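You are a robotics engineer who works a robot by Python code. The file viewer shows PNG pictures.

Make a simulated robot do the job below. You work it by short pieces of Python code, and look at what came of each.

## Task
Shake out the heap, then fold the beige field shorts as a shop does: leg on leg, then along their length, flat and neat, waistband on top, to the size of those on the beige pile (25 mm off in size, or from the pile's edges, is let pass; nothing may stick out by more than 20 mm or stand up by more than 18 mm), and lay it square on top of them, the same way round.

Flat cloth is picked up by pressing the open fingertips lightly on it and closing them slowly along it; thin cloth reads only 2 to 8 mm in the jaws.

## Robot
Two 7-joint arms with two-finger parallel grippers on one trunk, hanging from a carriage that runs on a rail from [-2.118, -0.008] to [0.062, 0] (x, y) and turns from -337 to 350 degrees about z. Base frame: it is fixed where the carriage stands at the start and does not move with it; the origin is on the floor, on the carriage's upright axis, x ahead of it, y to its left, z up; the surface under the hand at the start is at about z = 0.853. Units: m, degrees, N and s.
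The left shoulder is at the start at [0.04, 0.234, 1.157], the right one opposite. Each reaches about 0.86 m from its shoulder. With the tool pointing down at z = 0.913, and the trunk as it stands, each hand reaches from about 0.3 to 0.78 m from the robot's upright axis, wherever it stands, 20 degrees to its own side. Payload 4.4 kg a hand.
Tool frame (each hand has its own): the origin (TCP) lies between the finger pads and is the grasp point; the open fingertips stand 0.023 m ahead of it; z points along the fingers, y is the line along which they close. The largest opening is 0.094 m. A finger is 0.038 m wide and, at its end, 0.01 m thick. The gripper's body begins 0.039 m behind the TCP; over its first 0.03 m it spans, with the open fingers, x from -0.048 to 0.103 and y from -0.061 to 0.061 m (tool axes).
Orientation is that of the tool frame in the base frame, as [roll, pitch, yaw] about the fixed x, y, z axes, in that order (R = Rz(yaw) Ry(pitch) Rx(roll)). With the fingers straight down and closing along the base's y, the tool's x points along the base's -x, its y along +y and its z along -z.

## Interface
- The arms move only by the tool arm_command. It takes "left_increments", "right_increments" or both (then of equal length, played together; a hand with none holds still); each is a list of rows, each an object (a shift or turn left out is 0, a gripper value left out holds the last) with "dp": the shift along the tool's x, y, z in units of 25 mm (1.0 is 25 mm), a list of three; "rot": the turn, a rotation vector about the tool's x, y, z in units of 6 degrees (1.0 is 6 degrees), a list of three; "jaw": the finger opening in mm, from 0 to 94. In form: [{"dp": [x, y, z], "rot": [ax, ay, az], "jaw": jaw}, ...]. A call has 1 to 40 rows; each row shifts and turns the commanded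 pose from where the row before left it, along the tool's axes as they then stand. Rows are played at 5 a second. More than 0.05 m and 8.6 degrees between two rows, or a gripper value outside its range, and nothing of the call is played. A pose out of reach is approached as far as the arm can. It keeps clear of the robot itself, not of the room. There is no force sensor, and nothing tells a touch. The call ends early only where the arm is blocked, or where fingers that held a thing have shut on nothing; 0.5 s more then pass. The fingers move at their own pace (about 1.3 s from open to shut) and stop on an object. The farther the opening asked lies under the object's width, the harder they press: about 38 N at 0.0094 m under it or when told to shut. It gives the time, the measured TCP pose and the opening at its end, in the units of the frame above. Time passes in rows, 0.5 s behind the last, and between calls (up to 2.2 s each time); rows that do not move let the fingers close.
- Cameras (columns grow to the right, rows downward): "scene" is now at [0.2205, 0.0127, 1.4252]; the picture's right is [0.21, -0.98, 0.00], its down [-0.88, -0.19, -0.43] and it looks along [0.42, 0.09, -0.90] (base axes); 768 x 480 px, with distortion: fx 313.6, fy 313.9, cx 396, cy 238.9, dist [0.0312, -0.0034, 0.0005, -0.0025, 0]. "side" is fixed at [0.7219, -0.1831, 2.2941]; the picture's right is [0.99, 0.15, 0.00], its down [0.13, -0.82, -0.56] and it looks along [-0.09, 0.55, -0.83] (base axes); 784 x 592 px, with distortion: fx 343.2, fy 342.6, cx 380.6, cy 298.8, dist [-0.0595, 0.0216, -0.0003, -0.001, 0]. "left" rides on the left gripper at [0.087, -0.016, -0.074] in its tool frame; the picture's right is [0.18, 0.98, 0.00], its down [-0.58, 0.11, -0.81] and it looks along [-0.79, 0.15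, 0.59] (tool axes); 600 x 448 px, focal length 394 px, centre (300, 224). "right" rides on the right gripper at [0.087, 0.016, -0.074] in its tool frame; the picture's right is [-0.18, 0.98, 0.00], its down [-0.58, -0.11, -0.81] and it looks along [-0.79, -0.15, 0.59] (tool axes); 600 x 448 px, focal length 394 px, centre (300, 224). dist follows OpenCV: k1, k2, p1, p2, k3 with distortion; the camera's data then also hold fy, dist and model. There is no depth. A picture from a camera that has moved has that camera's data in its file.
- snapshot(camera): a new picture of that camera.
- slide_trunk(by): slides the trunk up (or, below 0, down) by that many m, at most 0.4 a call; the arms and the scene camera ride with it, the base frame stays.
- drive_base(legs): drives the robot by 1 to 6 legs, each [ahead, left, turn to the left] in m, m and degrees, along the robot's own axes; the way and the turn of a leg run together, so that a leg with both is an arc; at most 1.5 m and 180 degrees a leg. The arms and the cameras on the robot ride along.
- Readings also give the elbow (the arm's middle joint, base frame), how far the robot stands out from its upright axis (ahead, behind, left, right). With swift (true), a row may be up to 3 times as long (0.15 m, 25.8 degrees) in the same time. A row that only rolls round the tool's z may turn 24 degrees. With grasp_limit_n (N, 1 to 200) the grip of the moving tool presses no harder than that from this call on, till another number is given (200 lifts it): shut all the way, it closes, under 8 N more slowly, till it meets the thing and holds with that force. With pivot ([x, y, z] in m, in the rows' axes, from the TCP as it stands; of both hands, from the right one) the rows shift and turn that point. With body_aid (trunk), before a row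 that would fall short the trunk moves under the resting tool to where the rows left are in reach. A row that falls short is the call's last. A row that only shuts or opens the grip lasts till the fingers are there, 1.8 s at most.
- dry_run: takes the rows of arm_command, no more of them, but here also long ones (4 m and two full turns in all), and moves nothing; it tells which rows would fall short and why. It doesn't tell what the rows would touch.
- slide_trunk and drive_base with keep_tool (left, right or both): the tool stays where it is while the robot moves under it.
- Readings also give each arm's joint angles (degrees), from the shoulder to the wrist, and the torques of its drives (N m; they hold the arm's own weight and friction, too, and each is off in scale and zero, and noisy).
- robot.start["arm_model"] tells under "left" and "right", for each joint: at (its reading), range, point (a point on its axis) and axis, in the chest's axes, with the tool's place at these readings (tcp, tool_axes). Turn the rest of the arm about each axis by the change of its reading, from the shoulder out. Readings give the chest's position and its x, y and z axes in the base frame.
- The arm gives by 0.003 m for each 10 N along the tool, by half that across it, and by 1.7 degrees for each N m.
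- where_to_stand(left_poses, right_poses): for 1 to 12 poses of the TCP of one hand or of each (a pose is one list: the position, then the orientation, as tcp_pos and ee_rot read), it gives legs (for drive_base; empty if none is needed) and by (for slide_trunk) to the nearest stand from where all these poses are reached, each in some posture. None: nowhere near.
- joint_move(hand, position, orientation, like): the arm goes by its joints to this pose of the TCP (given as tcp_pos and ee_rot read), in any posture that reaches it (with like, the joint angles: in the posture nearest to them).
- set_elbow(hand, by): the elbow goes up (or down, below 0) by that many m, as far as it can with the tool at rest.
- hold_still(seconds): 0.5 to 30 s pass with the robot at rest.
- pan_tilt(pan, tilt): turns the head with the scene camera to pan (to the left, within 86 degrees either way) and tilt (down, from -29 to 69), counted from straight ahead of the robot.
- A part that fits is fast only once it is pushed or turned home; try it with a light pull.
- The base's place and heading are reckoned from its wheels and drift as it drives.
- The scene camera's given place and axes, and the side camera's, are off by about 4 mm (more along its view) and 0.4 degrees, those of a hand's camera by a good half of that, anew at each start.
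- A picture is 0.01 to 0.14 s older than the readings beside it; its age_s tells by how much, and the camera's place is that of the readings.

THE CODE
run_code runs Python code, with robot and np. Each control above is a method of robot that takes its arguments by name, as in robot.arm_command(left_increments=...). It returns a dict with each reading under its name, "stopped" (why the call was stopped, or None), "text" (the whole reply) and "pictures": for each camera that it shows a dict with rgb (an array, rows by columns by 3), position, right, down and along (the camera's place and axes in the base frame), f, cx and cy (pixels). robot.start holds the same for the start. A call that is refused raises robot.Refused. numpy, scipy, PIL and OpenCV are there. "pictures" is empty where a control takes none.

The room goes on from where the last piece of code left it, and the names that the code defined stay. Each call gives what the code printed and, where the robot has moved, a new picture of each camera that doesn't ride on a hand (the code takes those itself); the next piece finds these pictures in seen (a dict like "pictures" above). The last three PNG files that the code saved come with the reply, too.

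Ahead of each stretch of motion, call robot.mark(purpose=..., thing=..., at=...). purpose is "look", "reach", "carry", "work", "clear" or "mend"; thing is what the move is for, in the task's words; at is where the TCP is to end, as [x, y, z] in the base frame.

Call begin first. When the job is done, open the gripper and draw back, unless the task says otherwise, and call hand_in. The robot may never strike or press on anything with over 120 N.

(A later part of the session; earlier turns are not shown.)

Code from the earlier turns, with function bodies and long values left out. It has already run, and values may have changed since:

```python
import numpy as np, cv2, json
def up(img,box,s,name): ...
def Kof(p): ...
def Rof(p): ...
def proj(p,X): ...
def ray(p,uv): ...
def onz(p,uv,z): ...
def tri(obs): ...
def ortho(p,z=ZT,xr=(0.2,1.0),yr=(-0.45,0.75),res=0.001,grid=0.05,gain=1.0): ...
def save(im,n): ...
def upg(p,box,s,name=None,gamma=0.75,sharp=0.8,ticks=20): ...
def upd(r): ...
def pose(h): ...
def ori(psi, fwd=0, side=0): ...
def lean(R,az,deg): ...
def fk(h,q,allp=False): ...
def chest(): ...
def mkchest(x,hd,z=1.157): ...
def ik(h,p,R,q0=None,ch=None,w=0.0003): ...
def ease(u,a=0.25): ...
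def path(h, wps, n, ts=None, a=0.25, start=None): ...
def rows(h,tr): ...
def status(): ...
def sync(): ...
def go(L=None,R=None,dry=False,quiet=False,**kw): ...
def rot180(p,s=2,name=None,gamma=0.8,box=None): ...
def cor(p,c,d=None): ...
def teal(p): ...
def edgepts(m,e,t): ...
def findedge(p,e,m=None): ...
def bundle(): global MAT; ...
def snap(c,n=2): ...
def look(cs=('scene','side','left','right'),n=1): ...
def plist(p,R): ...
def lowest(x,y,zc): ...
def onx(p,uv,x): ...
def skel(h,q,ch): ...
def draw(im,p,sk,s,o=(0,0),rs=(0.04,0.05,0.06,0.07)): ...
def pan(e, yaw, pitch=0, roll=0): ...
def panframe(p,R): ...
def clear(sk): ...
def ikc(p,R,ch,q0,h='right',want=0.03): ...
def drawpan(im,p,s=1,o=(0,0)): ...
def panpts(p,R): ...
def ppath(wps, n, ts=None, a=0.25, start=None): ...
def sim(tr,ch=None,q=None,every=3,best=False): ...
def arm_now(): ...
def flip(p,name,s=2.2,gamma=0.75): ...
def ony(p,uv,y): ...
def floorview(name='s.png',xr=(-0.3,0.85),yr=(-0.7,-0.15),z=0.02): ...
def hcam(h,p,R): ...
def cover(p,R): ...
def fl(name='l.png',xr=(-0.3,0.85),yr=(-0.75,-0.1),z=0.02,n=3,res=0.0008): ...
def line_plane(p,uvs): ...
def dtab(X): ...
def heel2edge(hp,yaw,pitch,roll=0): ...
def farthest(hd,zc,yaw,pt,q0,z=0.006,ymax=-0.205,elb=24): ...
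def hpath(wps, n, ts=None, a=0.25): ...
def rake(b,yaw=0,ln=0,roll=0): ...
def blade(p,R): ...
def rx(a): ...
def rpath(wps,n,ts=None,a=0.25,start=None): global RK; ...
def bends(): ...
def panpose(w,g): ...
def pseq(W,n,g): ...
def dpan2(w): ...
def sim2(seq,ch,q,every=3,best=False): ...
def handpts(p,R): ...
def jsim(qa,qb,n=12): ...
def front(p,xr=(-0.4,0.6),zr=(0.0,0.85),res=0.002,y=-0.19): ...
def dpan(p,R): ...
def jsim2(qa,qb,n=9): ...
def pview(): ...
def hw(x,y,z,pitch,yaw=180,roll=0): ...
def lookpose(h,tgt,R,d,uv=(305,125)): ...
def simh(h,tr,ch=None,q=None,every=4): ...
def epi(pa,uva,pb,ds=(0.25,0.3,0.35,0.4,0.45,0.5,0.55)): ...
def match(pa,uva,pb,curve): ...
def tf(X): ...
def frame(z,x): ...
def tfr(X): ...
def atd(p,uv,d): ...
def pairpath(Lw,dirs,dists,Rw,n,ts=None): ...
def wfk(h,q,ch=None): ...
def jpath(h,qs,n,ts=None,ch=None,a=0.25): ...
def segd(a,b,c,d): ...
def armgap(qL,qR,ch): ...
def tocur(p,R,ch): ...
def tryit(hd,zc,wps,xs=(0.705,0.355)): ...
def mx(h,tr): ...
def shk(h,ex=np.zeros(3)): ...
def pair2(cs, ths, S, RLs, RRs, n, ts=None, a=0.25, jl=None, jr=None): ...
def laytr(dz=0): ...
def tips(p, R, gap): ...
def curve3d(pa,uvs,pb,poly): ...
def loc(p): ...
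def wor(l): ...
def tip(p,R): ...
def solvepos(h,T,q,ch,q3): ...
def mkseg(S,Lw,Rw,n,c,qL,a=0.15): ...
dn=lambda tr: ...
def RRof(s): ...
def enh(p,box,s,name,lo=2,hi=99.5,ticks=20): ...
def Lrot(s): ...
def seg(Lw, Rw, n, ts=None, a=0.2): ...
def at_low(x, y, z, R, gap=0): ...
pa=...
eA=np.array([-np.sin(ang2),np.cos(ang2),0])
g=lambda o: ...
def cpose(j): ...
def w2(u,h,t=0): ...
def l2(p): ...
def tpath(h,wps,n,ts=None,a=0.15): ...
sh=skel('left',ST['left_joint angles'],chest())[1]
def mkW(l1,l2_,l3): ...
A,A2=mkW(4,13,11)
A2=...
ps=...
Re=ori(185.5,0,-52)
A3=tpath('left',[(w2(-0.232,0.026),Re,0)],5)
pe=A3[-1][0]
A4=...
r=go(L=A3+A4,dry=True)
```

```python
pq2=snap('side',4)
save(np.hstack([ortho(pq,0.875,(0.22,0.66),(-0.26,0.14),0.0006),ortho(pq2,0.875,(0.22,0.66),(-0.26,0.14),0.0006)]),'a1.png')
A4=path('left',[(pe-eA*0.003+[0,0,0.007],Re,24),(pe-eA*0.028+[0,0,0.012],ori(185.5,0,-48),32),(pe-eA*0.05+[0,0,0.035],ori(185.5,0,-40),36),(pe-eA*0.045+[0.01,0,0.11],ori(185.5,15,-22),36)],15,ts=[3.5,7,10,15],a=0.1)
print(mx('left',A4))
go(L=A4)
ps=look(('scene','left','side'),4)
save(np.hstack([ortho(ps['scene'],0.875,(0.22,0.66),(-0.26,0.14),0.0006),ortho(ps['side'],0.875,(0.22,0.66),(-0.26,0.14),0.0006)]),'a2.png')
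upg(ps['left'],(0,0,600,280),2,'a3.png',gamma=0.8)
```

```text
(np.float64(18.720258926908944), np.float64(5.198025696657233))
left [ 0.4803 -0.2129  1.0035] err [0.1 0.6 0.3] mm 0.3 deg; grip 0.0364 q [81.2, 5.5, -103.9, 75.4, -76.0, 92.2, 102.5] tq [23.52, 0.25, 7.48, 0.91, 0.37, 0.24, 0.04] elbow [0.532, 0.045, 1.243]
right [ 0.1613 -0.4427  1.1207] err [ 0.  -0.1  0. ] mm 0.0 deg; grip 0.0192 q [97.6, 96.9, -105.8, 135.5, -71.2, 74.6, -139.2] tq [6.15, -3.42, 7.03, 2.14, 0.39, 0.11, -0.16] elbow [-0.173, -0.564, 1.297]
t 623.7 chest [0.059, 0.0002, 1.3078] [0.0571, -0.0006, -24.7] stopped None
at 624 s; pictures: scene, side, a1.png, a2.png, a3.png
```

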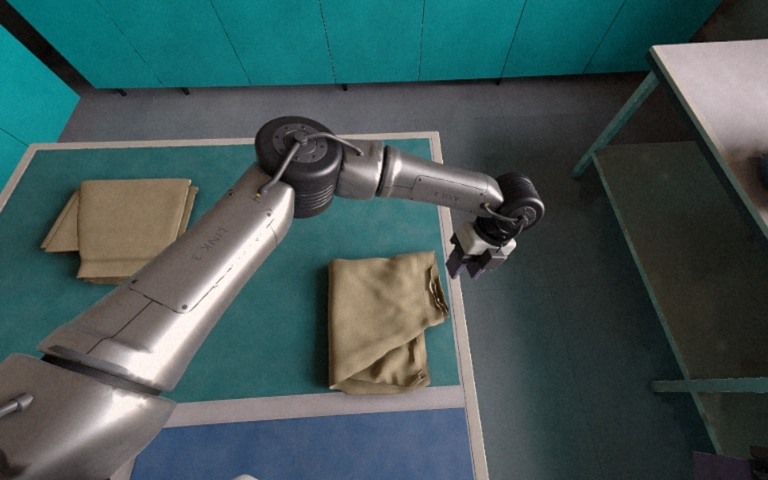

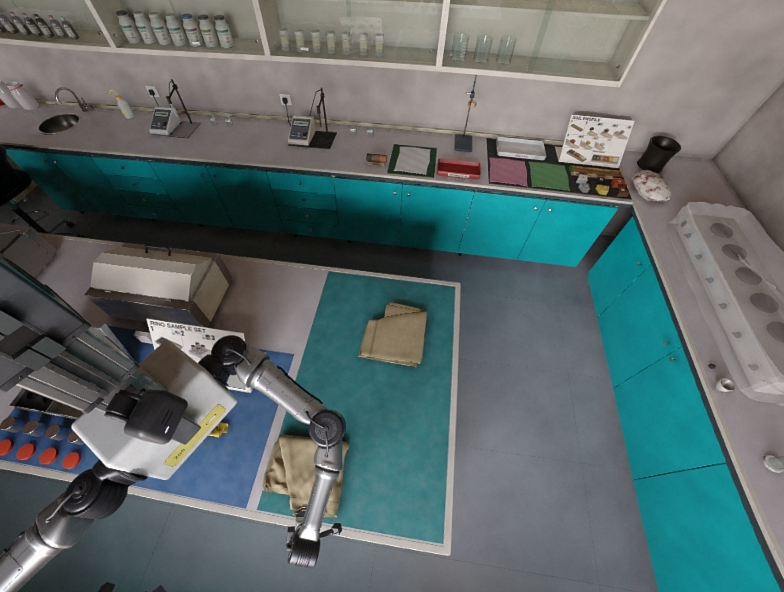

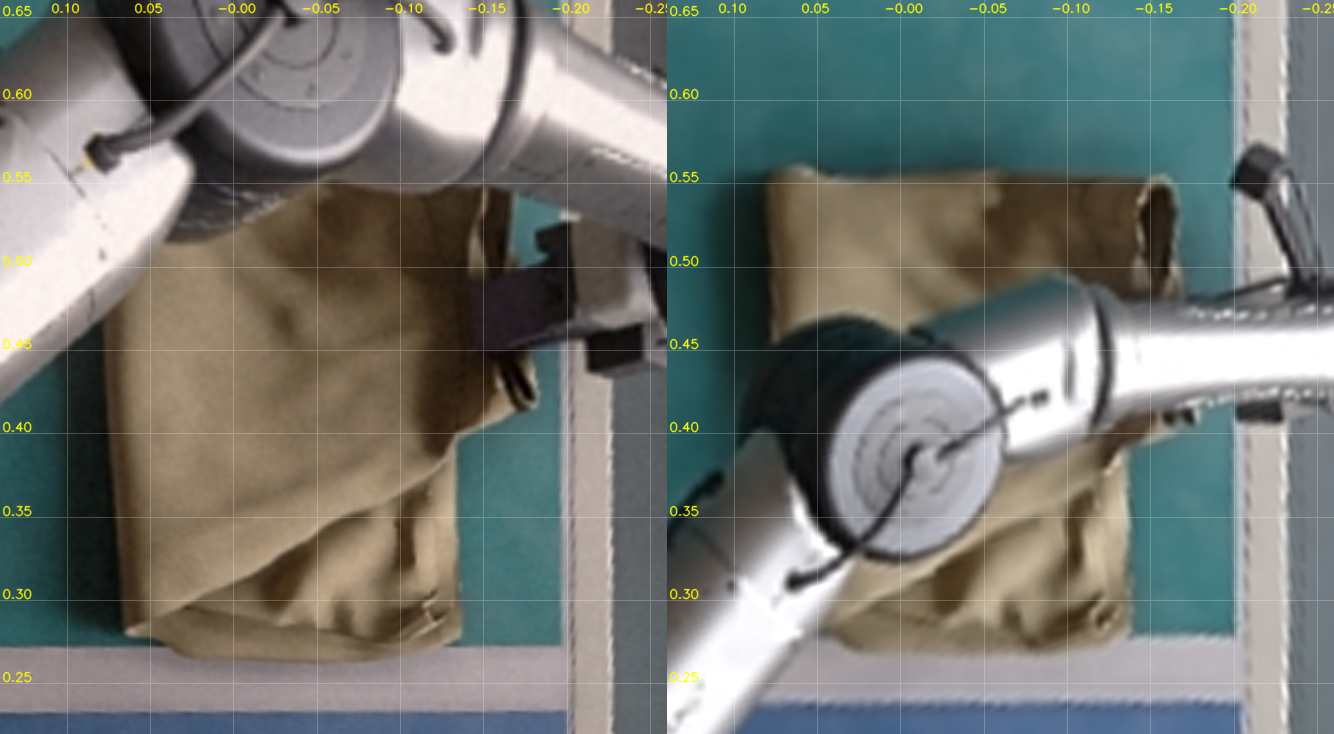

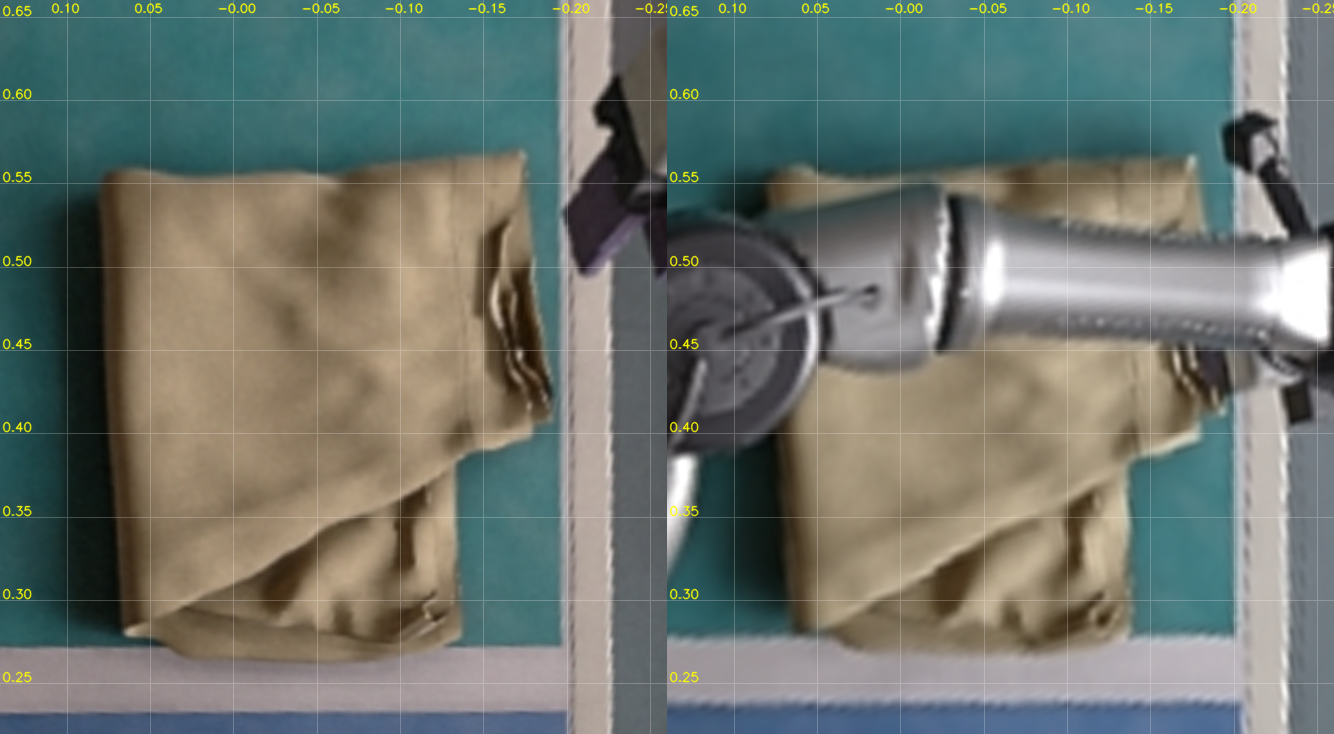

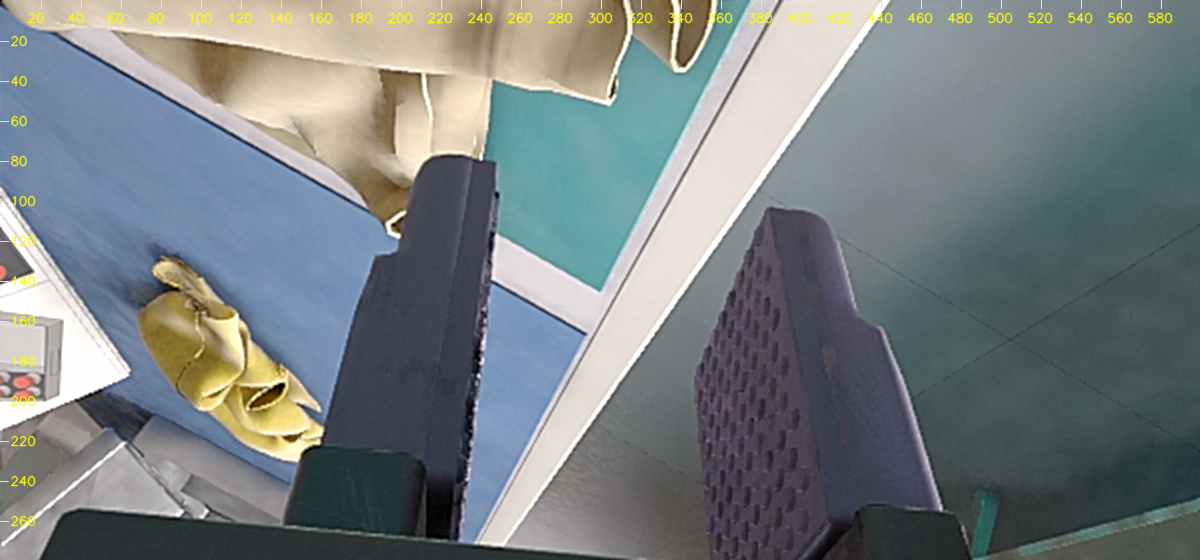

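```python
angF=np.radians(3.0); fA=np.array([-np.sin(angF),np.cos(angF),0]); fT=np.array([np.cos(angF),np.sin(angF),0])
Fe=np.array([0.420,0.070,0.853])
Rf=ori(183,0,42); GAP=62
pf=at_low(*(Fe+fA*0.035)[:2],0.872,Rf,GAP); print(pf, tips(pf,Rf,GAP).round(3))
A=path('left',[([0.455,-0.05,1.01],ori(184,8,5),50),([0.425,0.07,0.965],ori(183,2,32),GAP),(pf,Rf,GAP)],16,a=0.15)
r=go(L=A,dry=True); print([round(float(tips(*t)[:,2].min()),3) for t in A])
if 'every row' in r['text'] and mx('left',A)[1]<8.5:
    robot.mark(purpose='reach',thing='beige field shorts: middle of the fold edge',at=[float(x) for x in pf])
    go(L=A)
    ps=look(('scene','left','side'),6)
    save(np.hstack([ortho(ps['scene'],0.875,(0.22,0.66),(-0.26,0.14),0.0006),ortho(ps['side'],0.875,(0.22,0.66),(-0.26,0.14),0.0006)]),'a2.png')
    upg(ps['left'],(0,0,600,280),2,'a3.png',gamma=0.7)
```

```text
[0.41895741 0.08989376 0.91652669] [[0.4   0.097 0.879]
 [0.399 0.104 0.872]
 [0.438 0.099 0.879]
 [0.437 0.106 0.872]
 [0.402 0.051 0.92 ]
 [0.402 0.043 0.927]
 [0.44  0.053 0.92 ]
 [0.44  0.045 0.927]]
left 16 rows; max step mm 29.3 deg 4.9
every row is in reach
[0.968, 0.971, 0.975, 0.978, 0.981, 0.984, 0.982, 0.978, 0.97, 0.96, 0.947, 0.934, 0.918, 0.896, 0.878, 0.872]
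left [0.4182 0.0903 0.9164] err [-0.8  0.4 -0.1] mm 0.4 deg; grip 0.0616 q [49.4, 73.4, -105.0, 131.3, -158.8, 21.2, 115.9] tq [9.26, 8.94, 4.35, 6.84, -0.06, -0.74, 0.19] elbow [0.43, 0.473, 1.214]
right [ 0.1613 -0.4426  1.1207] err [0. 0. 0.] mm 0.0 deg; grip 0.0192 q [97.6, 96.8, -105.8, 135.5, -71.2, 74.6, -139.3] tq [6.14, -3.18, 7.19, 2.0, 0.42, 0.09, -0.14] elbow [-0.173, -0.564, 1.298]
t 627.2 chest [0.0589, 0.0003, 1.3083] [0.0572, -0.0006, -24.6] stopped None
at 627 s; pictures: scene, side, a2.png, a3.png
```

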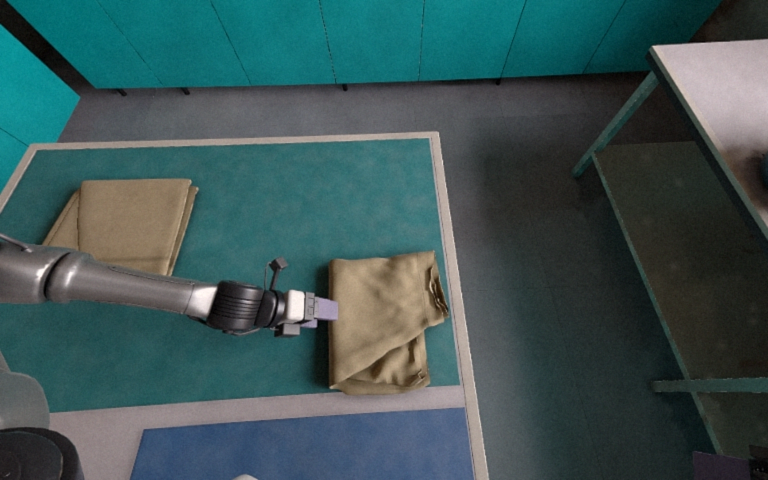

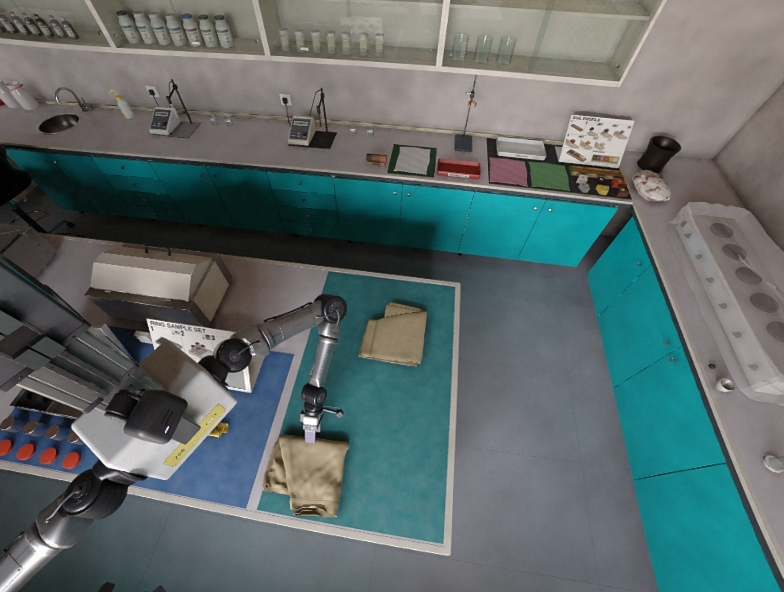

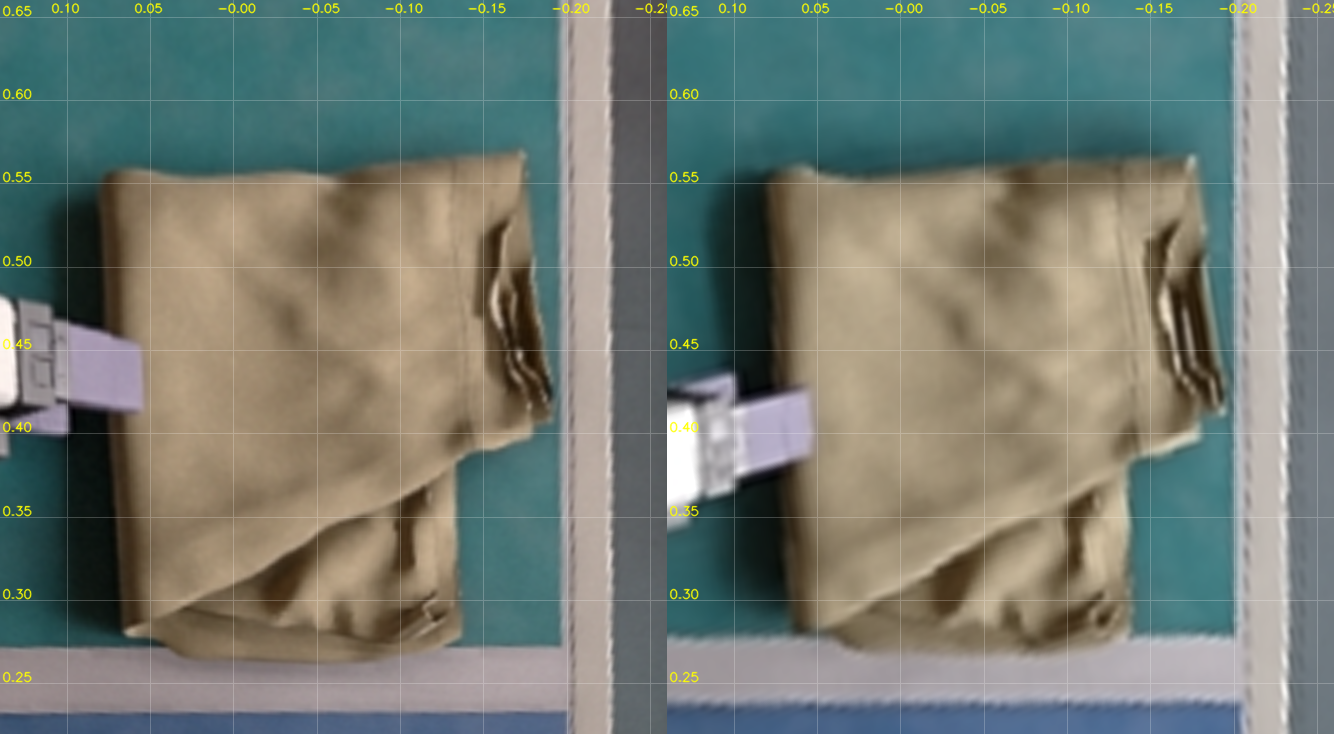

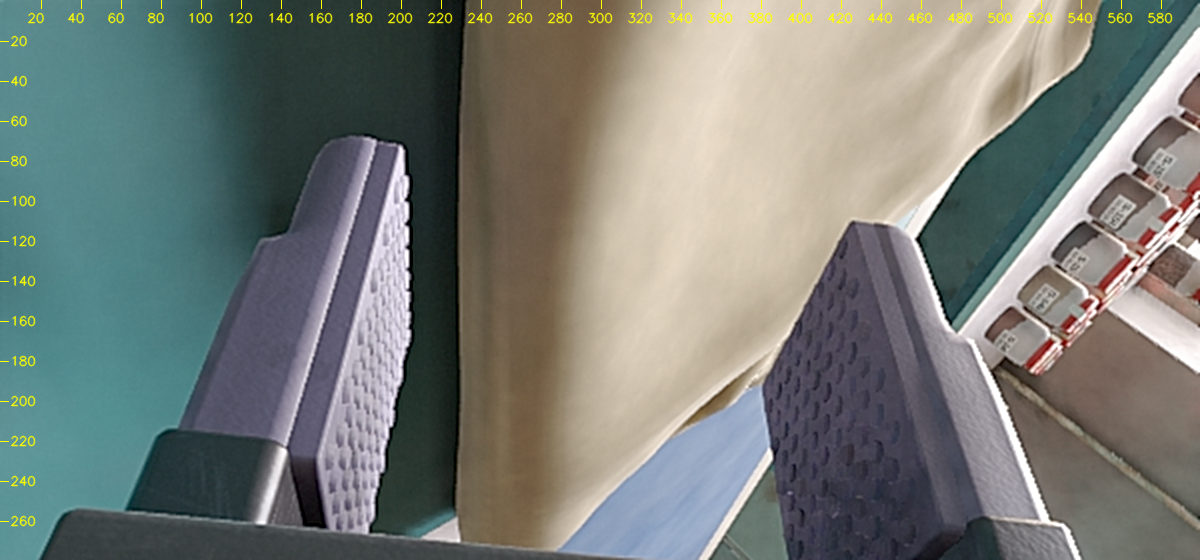

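```python
pl=ps['left']; c=np.array(pl['position']); 
for uv in [(230,60),(229,150),(229,230),(300,120)]:
    X=atd(pl,uv,0.1).ravel(); dv=X-c; d2=np.array([dv@fA,dv[2]]); d2/=np.linalg.norm(d2); c2=np.array([(c-Fe)@fA,c[2]-0.853]); n2=np.array([d2[1],-d2[0]])
    print(uv,'elev',np.degrees(np.arctan2(-d2[1],-d2[0])).round(1),[(r_,round(float(abs((np.array([0.001-r_,r_])-c2)@n2)),4)) for r_ in (0.012,0.016,0.02,0.024)])
save(np.hstack([ortho(pa,0.881,(0.48,0.86),(0.40,0.80),0.0006),ortho(ps['side'],0.881,(0.48,0.86),(0.40,0.80),0.0006)]),'a1.png')
enh(pa,(85,180,250,305),7,'a2.png')
```

```text
(230, 60) elev 52.9 [(0.012, 0.018), (0.016, 0.0236), (0.02, 0.0292), (0.024, 0.0348)]
(229, 150) elev 52.4 [(0.012, 0.0169), (0.016, 0.0225), (0.02, 0.0281), (0.024, 0.0337)]
(229, 230) elev 51.5 [(0.012, 0.0148), (0.016, 0.0204), (0.02, 0.026), (0.024, 0.0316)]
(300, 120) elev 40.1 [(0.012, 0.0116), (0.016, 0.006), (0.02, 0.0004), (0.024, 0.0053)]
at 627 s; pictures: a1.png, a2.png
```

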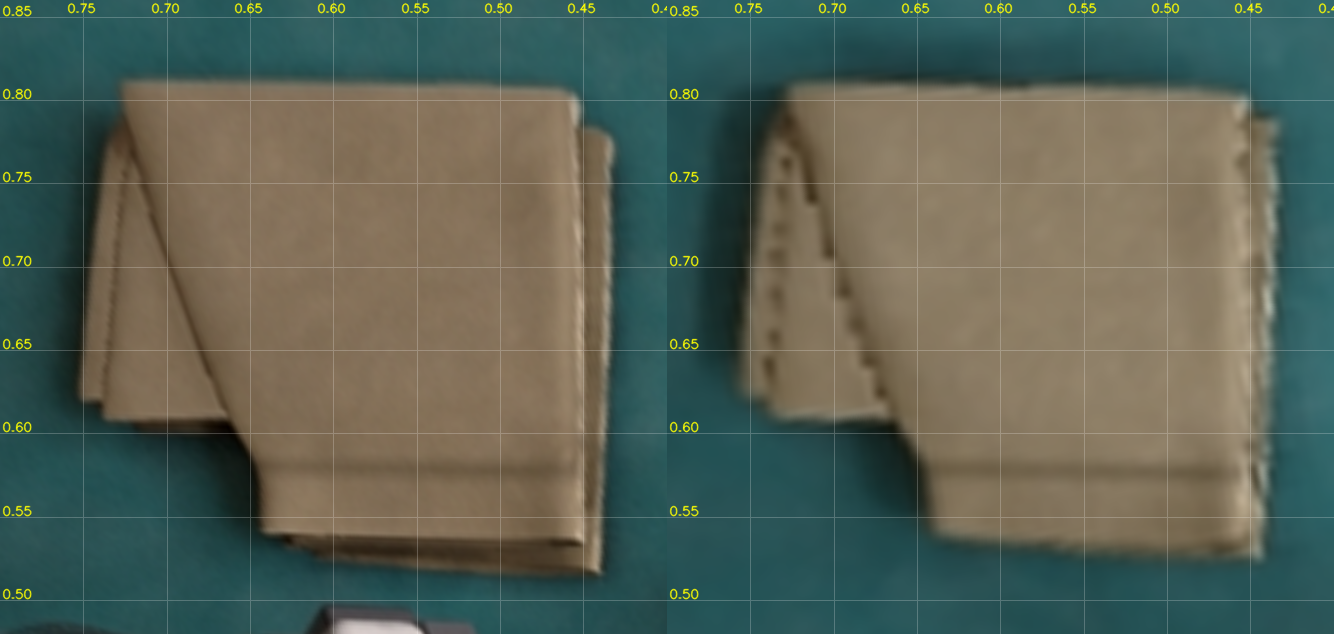

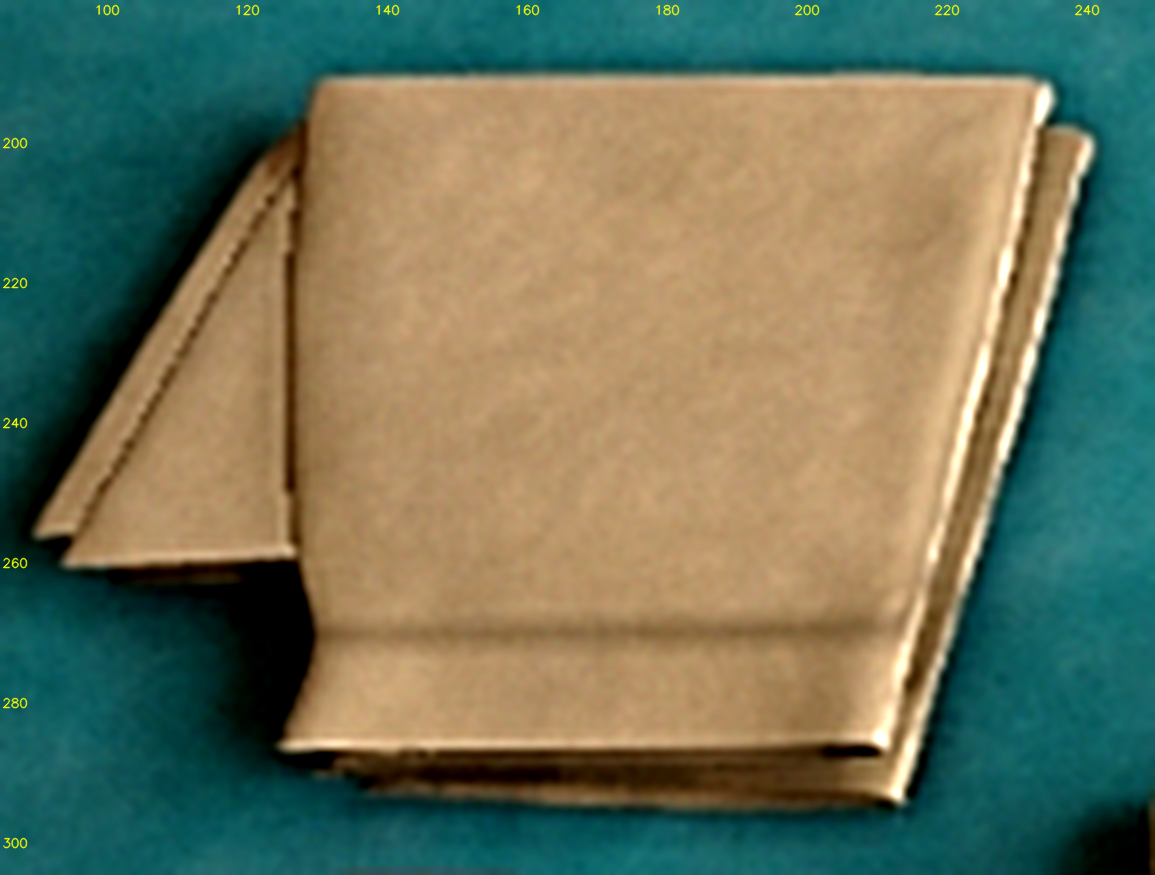

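```python
def pinchF(tilt):
    Rf=ori(183,0,tilt); lowp=(Fe+fA*0.004)[:2]
    P=lambda j: at_low(*lowp,0.8535,Rf,j)
    A=path('left',[(P(56)+fA*0.012+[0,0,0.003],Rf,56),(P(56),Rf,56)],6,a=0.15)
    cl=[(P(j),Rf,j) for j in (49,42)]+[(P(38),Rf,35),(P(35),Rf,28),(P(32),Rf,21),(P(31),Rf,0.),(P(31),Rf,0.)]
    return A,cl
def liftF(st):
    return path('left',[([0.428,0.085,0.945],ori(183,0,36),0),([0.455,0.115,1.02],ori(182,2,28),0),([0.505,0.17,1.10],ori(178,2,18),0),([0.54,0.27,1.19],ori(160,0,6),0),([0.535,0.43,1.255],ori(122,0,0),0),([0.505,0.585,1.262],ori(90,0,0),0)],34,start=st,a=0.15)
for tilt in (48,44):
    A,cl=pinchF(tilt); C=liftF(cl[-1])
    r=go(L=A[1::2]+cl[-1:]+C,dry=True)
simh('left',A+cl+C,every=5)
print([round(float(np.linalg.norm(p-R.apply([0,0,0.162])-sh)),3) for p,R,_ in C][::2])
```

```text
left 38 rows; max step mm 30.1 deg 4.8
every row is in reach
left 38 rows; max step mm 29.8 deg 4.8
every row is in reach
l 0 [0.42 0.09 0.91] [  47   73 -103  131 -160   21  117] err 0 0.0 elb [0.43 0.47 1.21]
l 5 [0.42 0.06 0.9 ] [  40   68  -96  127 -161   21  117] err 0 0.0 elb [0.43 0.46 1.18]
l 10 [0.42 0.07 0.89] [  36   69  -93  126 -159   20  114] err 0 0.0 elb [0.42 0.46 1.18]
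l 15 [0.42 0.08 0.91] [  40   71  -93  130 -152   26  109] err 0 0.0 elb [0.43 0.47 1.19]
l 20 [0.46 0.12 1.03] [  52   82  -81  140 -111   49   85] err 0 0.0 elb [0.41 0.5  1.26]
l 25 [0.52 0.19 1.13] [ 61  91 -66 134 -85  73  60] err 0 0.0 elb [0.38 0.52 1.31]
l 30 [0.54 0.3  1.2 ] [ 64 100 -56 126 -77  91  26] err 0 0.0 elb [0.32 0.55 1.34]
l 35 [0.54 0.39 1.25] [ 67 111 -56 119 -76  96 -14] err 0 0.0 elb [0.26 0.56 1.37]
l 40 [0.52 0.5  1.26] [ 75 118 -64 108 -79 100 -56] err 0 0.0 elb [0.21 0.57 1.36]
l 45 [0.51 0.58 1.26] [ 79 121 -68  98 -83 102 -86] err 0 0.0 elb [0.19 0.57 1.35]
l 46 [0.5  0.58 1.26] [ 79 121 -68  97 -83 102 -87] err 0 0.0 elb [0.19 0.57 1.35]
[0.372, 0.353, 0.321, 0.303, 0.303, 0.318, 0.334, 0.354, 0.367, 0.38, 0.395, 0.411, 0.43, 0.453, 0.477, 0.498, 0.509]
at 627 s; pictures: scene, side
```

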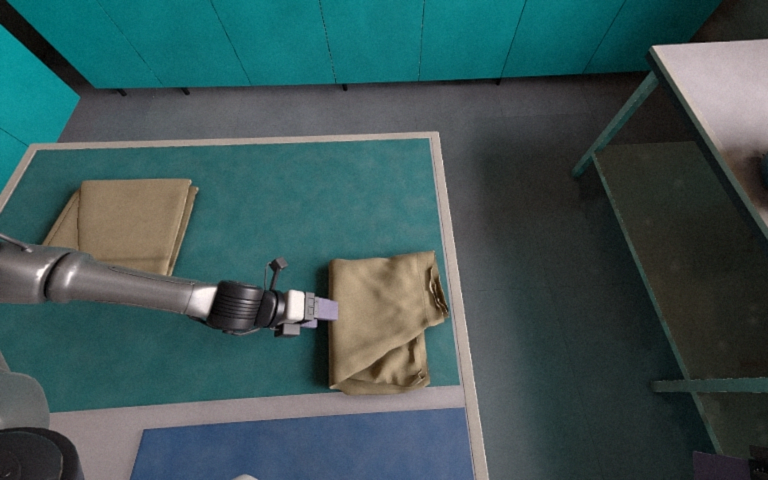

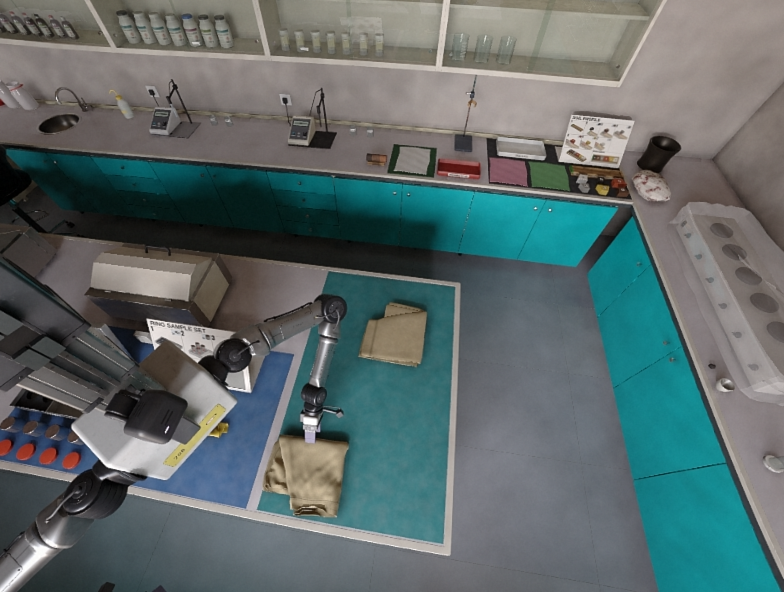

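```python
A,cl=pinchF(48)
robot.mark(purpose='reach',thing='beige field shorts: middle of the fold edge',at=[float(x) for x in A[-1][0]])
go(L=A)
pl2=snap('left',4); upg(pl2,(0,0,600,280),2,'a3.png',gamma=0.7)
print(tips(*A[-1]).round(3))
```

```text
left [0.42   0.0663 0.8976] err [-0.2  0.6  0.5] mm 0.1 deg; grip 0.0556 q [33.9, 69.4, -89.9, 126.3, -161.7, 16.3, 115.1] tq [8.45, 11.45, 4.4, 6.5, -0.18, -0.86, 0.15] elbow [0.418, 0.466, 1.175]
right [ 0.1614 -0.4425  1.1206] err [ 0.1  0.1 -0.1] mm 0.0 deg; grip 0.0192 q [97.6, 96.8, -105.8, 135.5, -71.3, 74.5, -139.3] tq [6.38, -2.75, 7.07, 1.98, 0.43, 0.11, -0.16] elbow [-0.173, -0.564, 1.298]
t 628.9 chest [0.0589, 0.0003, 1.3084] [0.0571, -0.0006, -24.6] stopped None
[[0.401 0.066 0.861]
 [0.401 0.073 0.854]
 [0.439 0.068 0.861]
 [0.439 0.075 0.854]
 [0.403 0.029 0.903]
 [0.403 0.022 0.91 ]
 [0.441 0.031 0.903]
 [0.441 0.024 0.91 ]]
at 629 s; pictures: scene, side, a3.png
```

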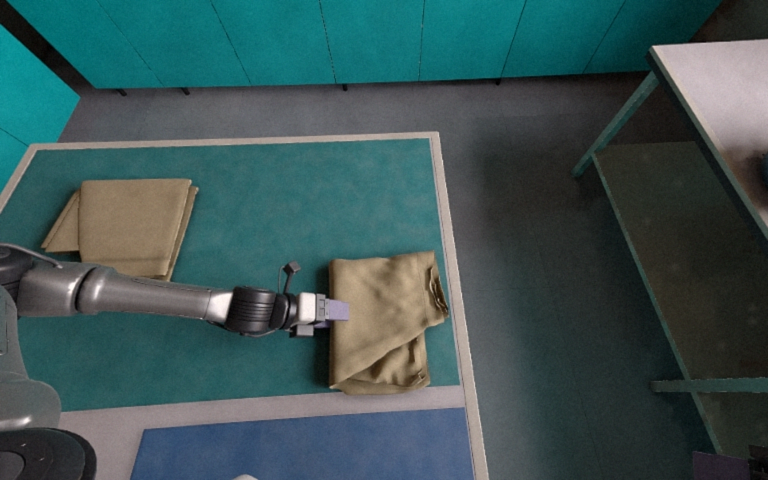

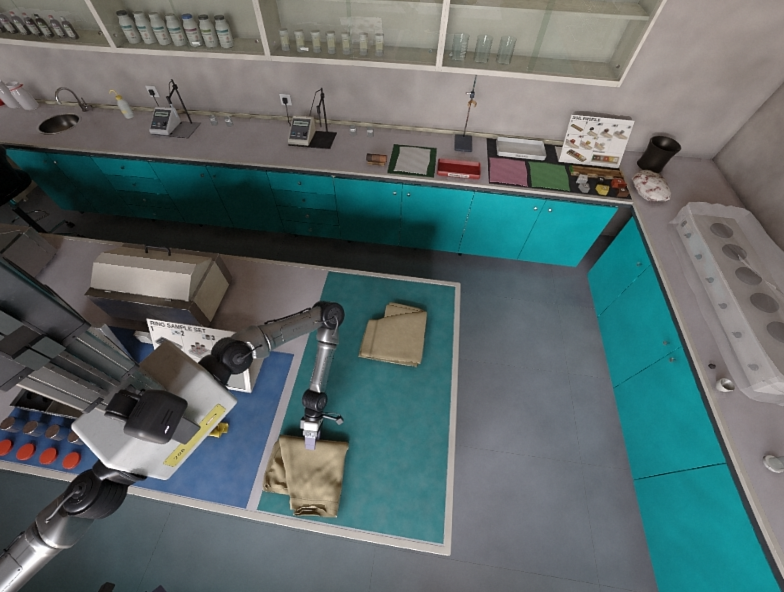

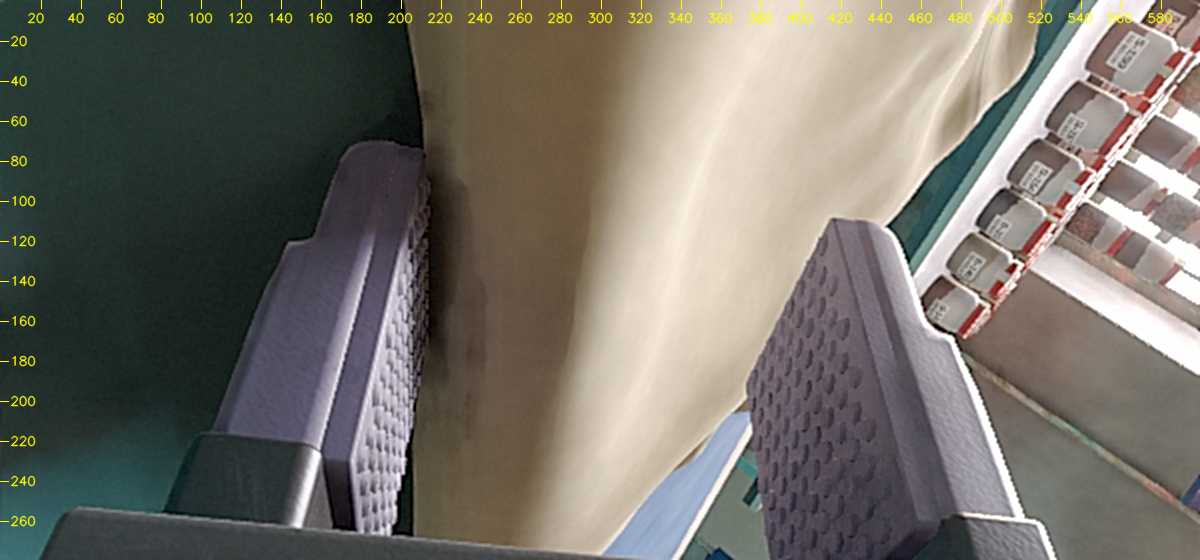

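```python
cl2=[(p-fA*min(0.002*(i+1),0.004)+[0,0,0.0005*i],R,j) for i,(p,R,j) in enumerate(cl)]
robot.mark(purpose='work',thing='beige field shorts: grip the fold edge',at=[float(x) for x in cl2[-1][0]])
go(L=cl2)
pl3=snap('left',2); pa3=snap('scene',2)
upg(pl3,(0,0,600,280),2,'a3.png',gamma=0.7); save(ortho(pa3,0.875,(0.22,0.66),(-0.26,0.14),0.0005),'a1.png')
```

```text
left [0.4195 0.0697 0.8911] err [-0.5 -0.3  0.3] mm 0.2 deg; grip 0.0064 q [23.1, 69.0, -78.2, 125.6, -152.7, 17.2, 103.2] tq [8.05, 12.55, 3.76, 6.8, 0.03, -0.87, 0.12] elbow [0.399, 0.474, 1.161]
right [ 0.1615 -0.4427  1.1207] err [ 0.2 -0.1  0. ] mm 0.0 deg; grip 0.0192 q [97.6, 96.8, -105.7, 135.5, -71.2, 74.6, -139.2] tq [6.05, -3.19, 7.21, 2.24, 0.42, 0.12, -0.15] elbow [-0.173, -0.564, 1.297]
t 631.5 chest [0.0591, 0.0002, 1.3077] [0.0572, -0.0006, -24.7] stopped None
at 631 s; pictures: scene, side, a3.png, a1.png
```

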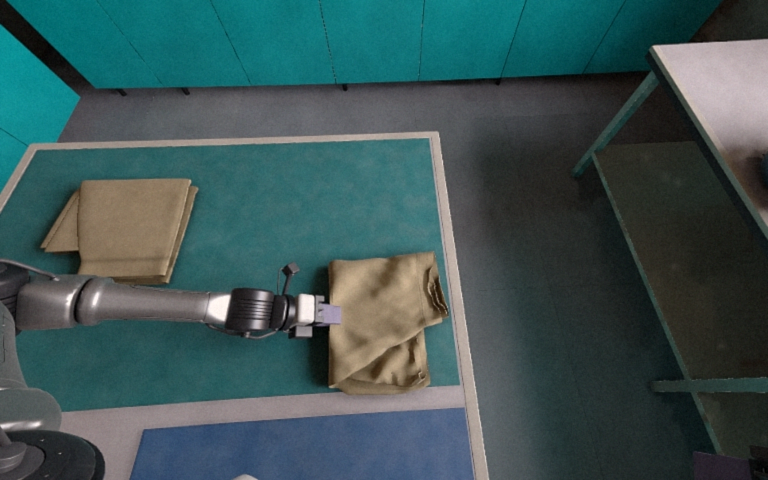

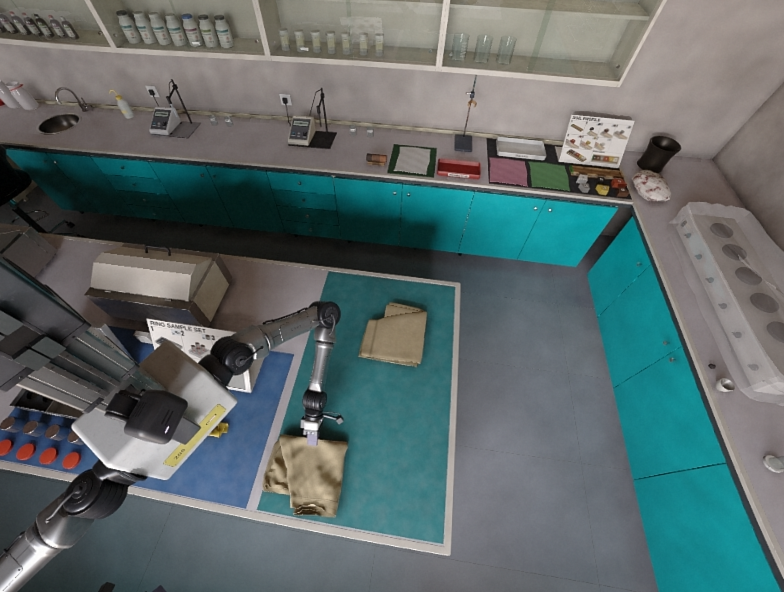

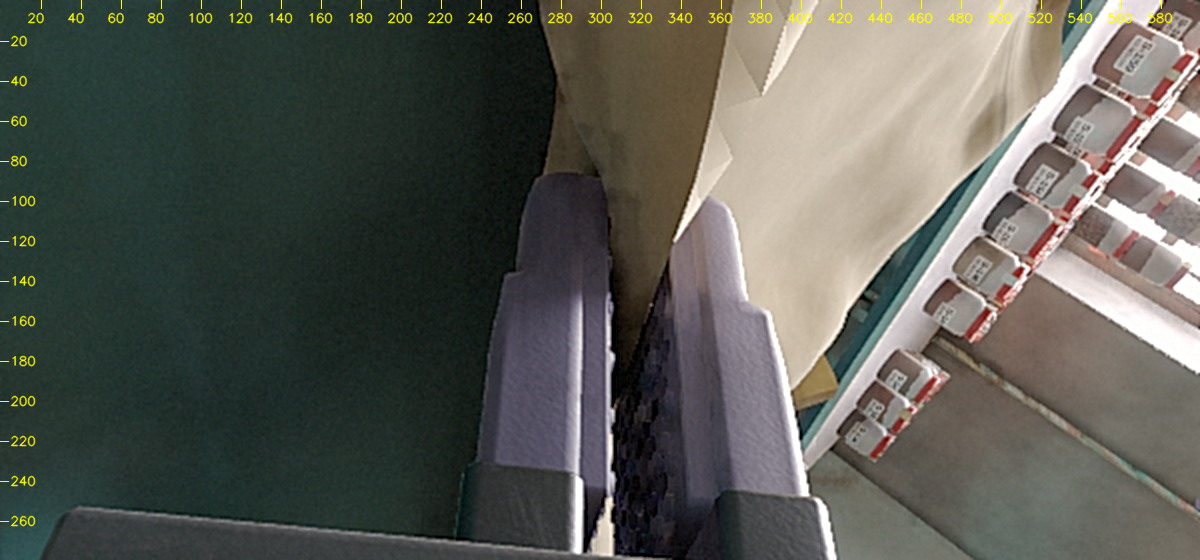

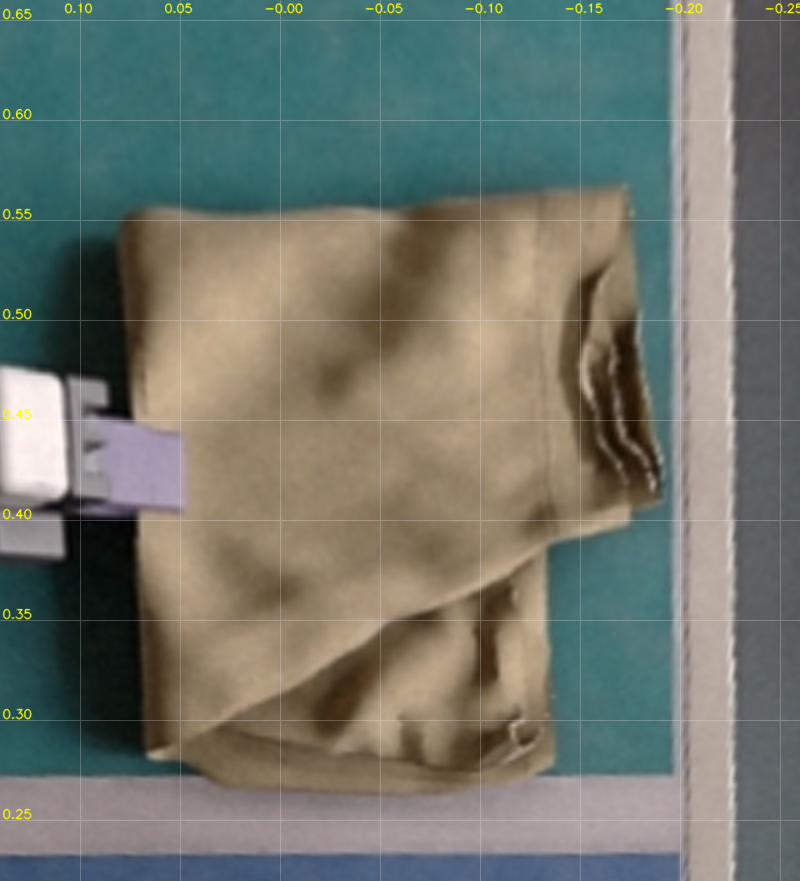

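```python
C1=path('left',[([0.428,0.082,0.945],ori(183,0,38),0),([0.455,0.105,1.02],ori(182,3,28),0),([0.50,0.15,1.10],ori(181,3,16),0),([0.53,0.22,1.165],ori(176,0,5),0)],18,a=0.2)
r=go(L=C1,dry=True)
if 'every row' in r['text']:
    robot.mark(purpose='carry',thing='folded beige field shorts: to the beige pile',at=[0.795,0.585,0.915])
    go(L=C1)
    ps=look(('scene','left','side'),2)
    upg(ps['scene'],(150,170,400,400),4,'a1.png',gamma=0.7); upg(ps['side'],(280,350,420,470),8,'a2.png',gamma=1.1); upg(ps['left'],(0,0,600,280),2,'a3.png',gamma=0.7)
```

```text
left 18 rows; max step mm 24.3 deg 3.9
every row is in reach
left [0.5296 0.2199 1.1655] err [-0.4 -0.1  0.5] mm 0.2 deg; grip 0.0062 q [58.5, 90.0, -54.6, 132.9, -85.0, 88.6, 63.9] tq [9.02, 9.9, 7.74, -0.06, 0.07, -0.16, 0.01] elbow [0.379, 0.523, 1.309]
right [ 0.1613 -0.4428  1.1208] err [ 0.  -0.2  0.1] mm 0.0 deg; grip 0.0192 q [97.7, 96.9, -105.6, 135.5, -71.1, 74.8, -139.2] tq [6.27, -3.32, 7.18, 1.9, 0.44, 0.1, -0.15] elbow [-0.173, -0.564, 1.297]
t 635.4 chest [0.0589, 0.0001, 1.3069] [0.0572, -0.0006, -24.7] stopped None
at 637 s; pictures: scene, side, a1.png, a2.png, a3.png
```

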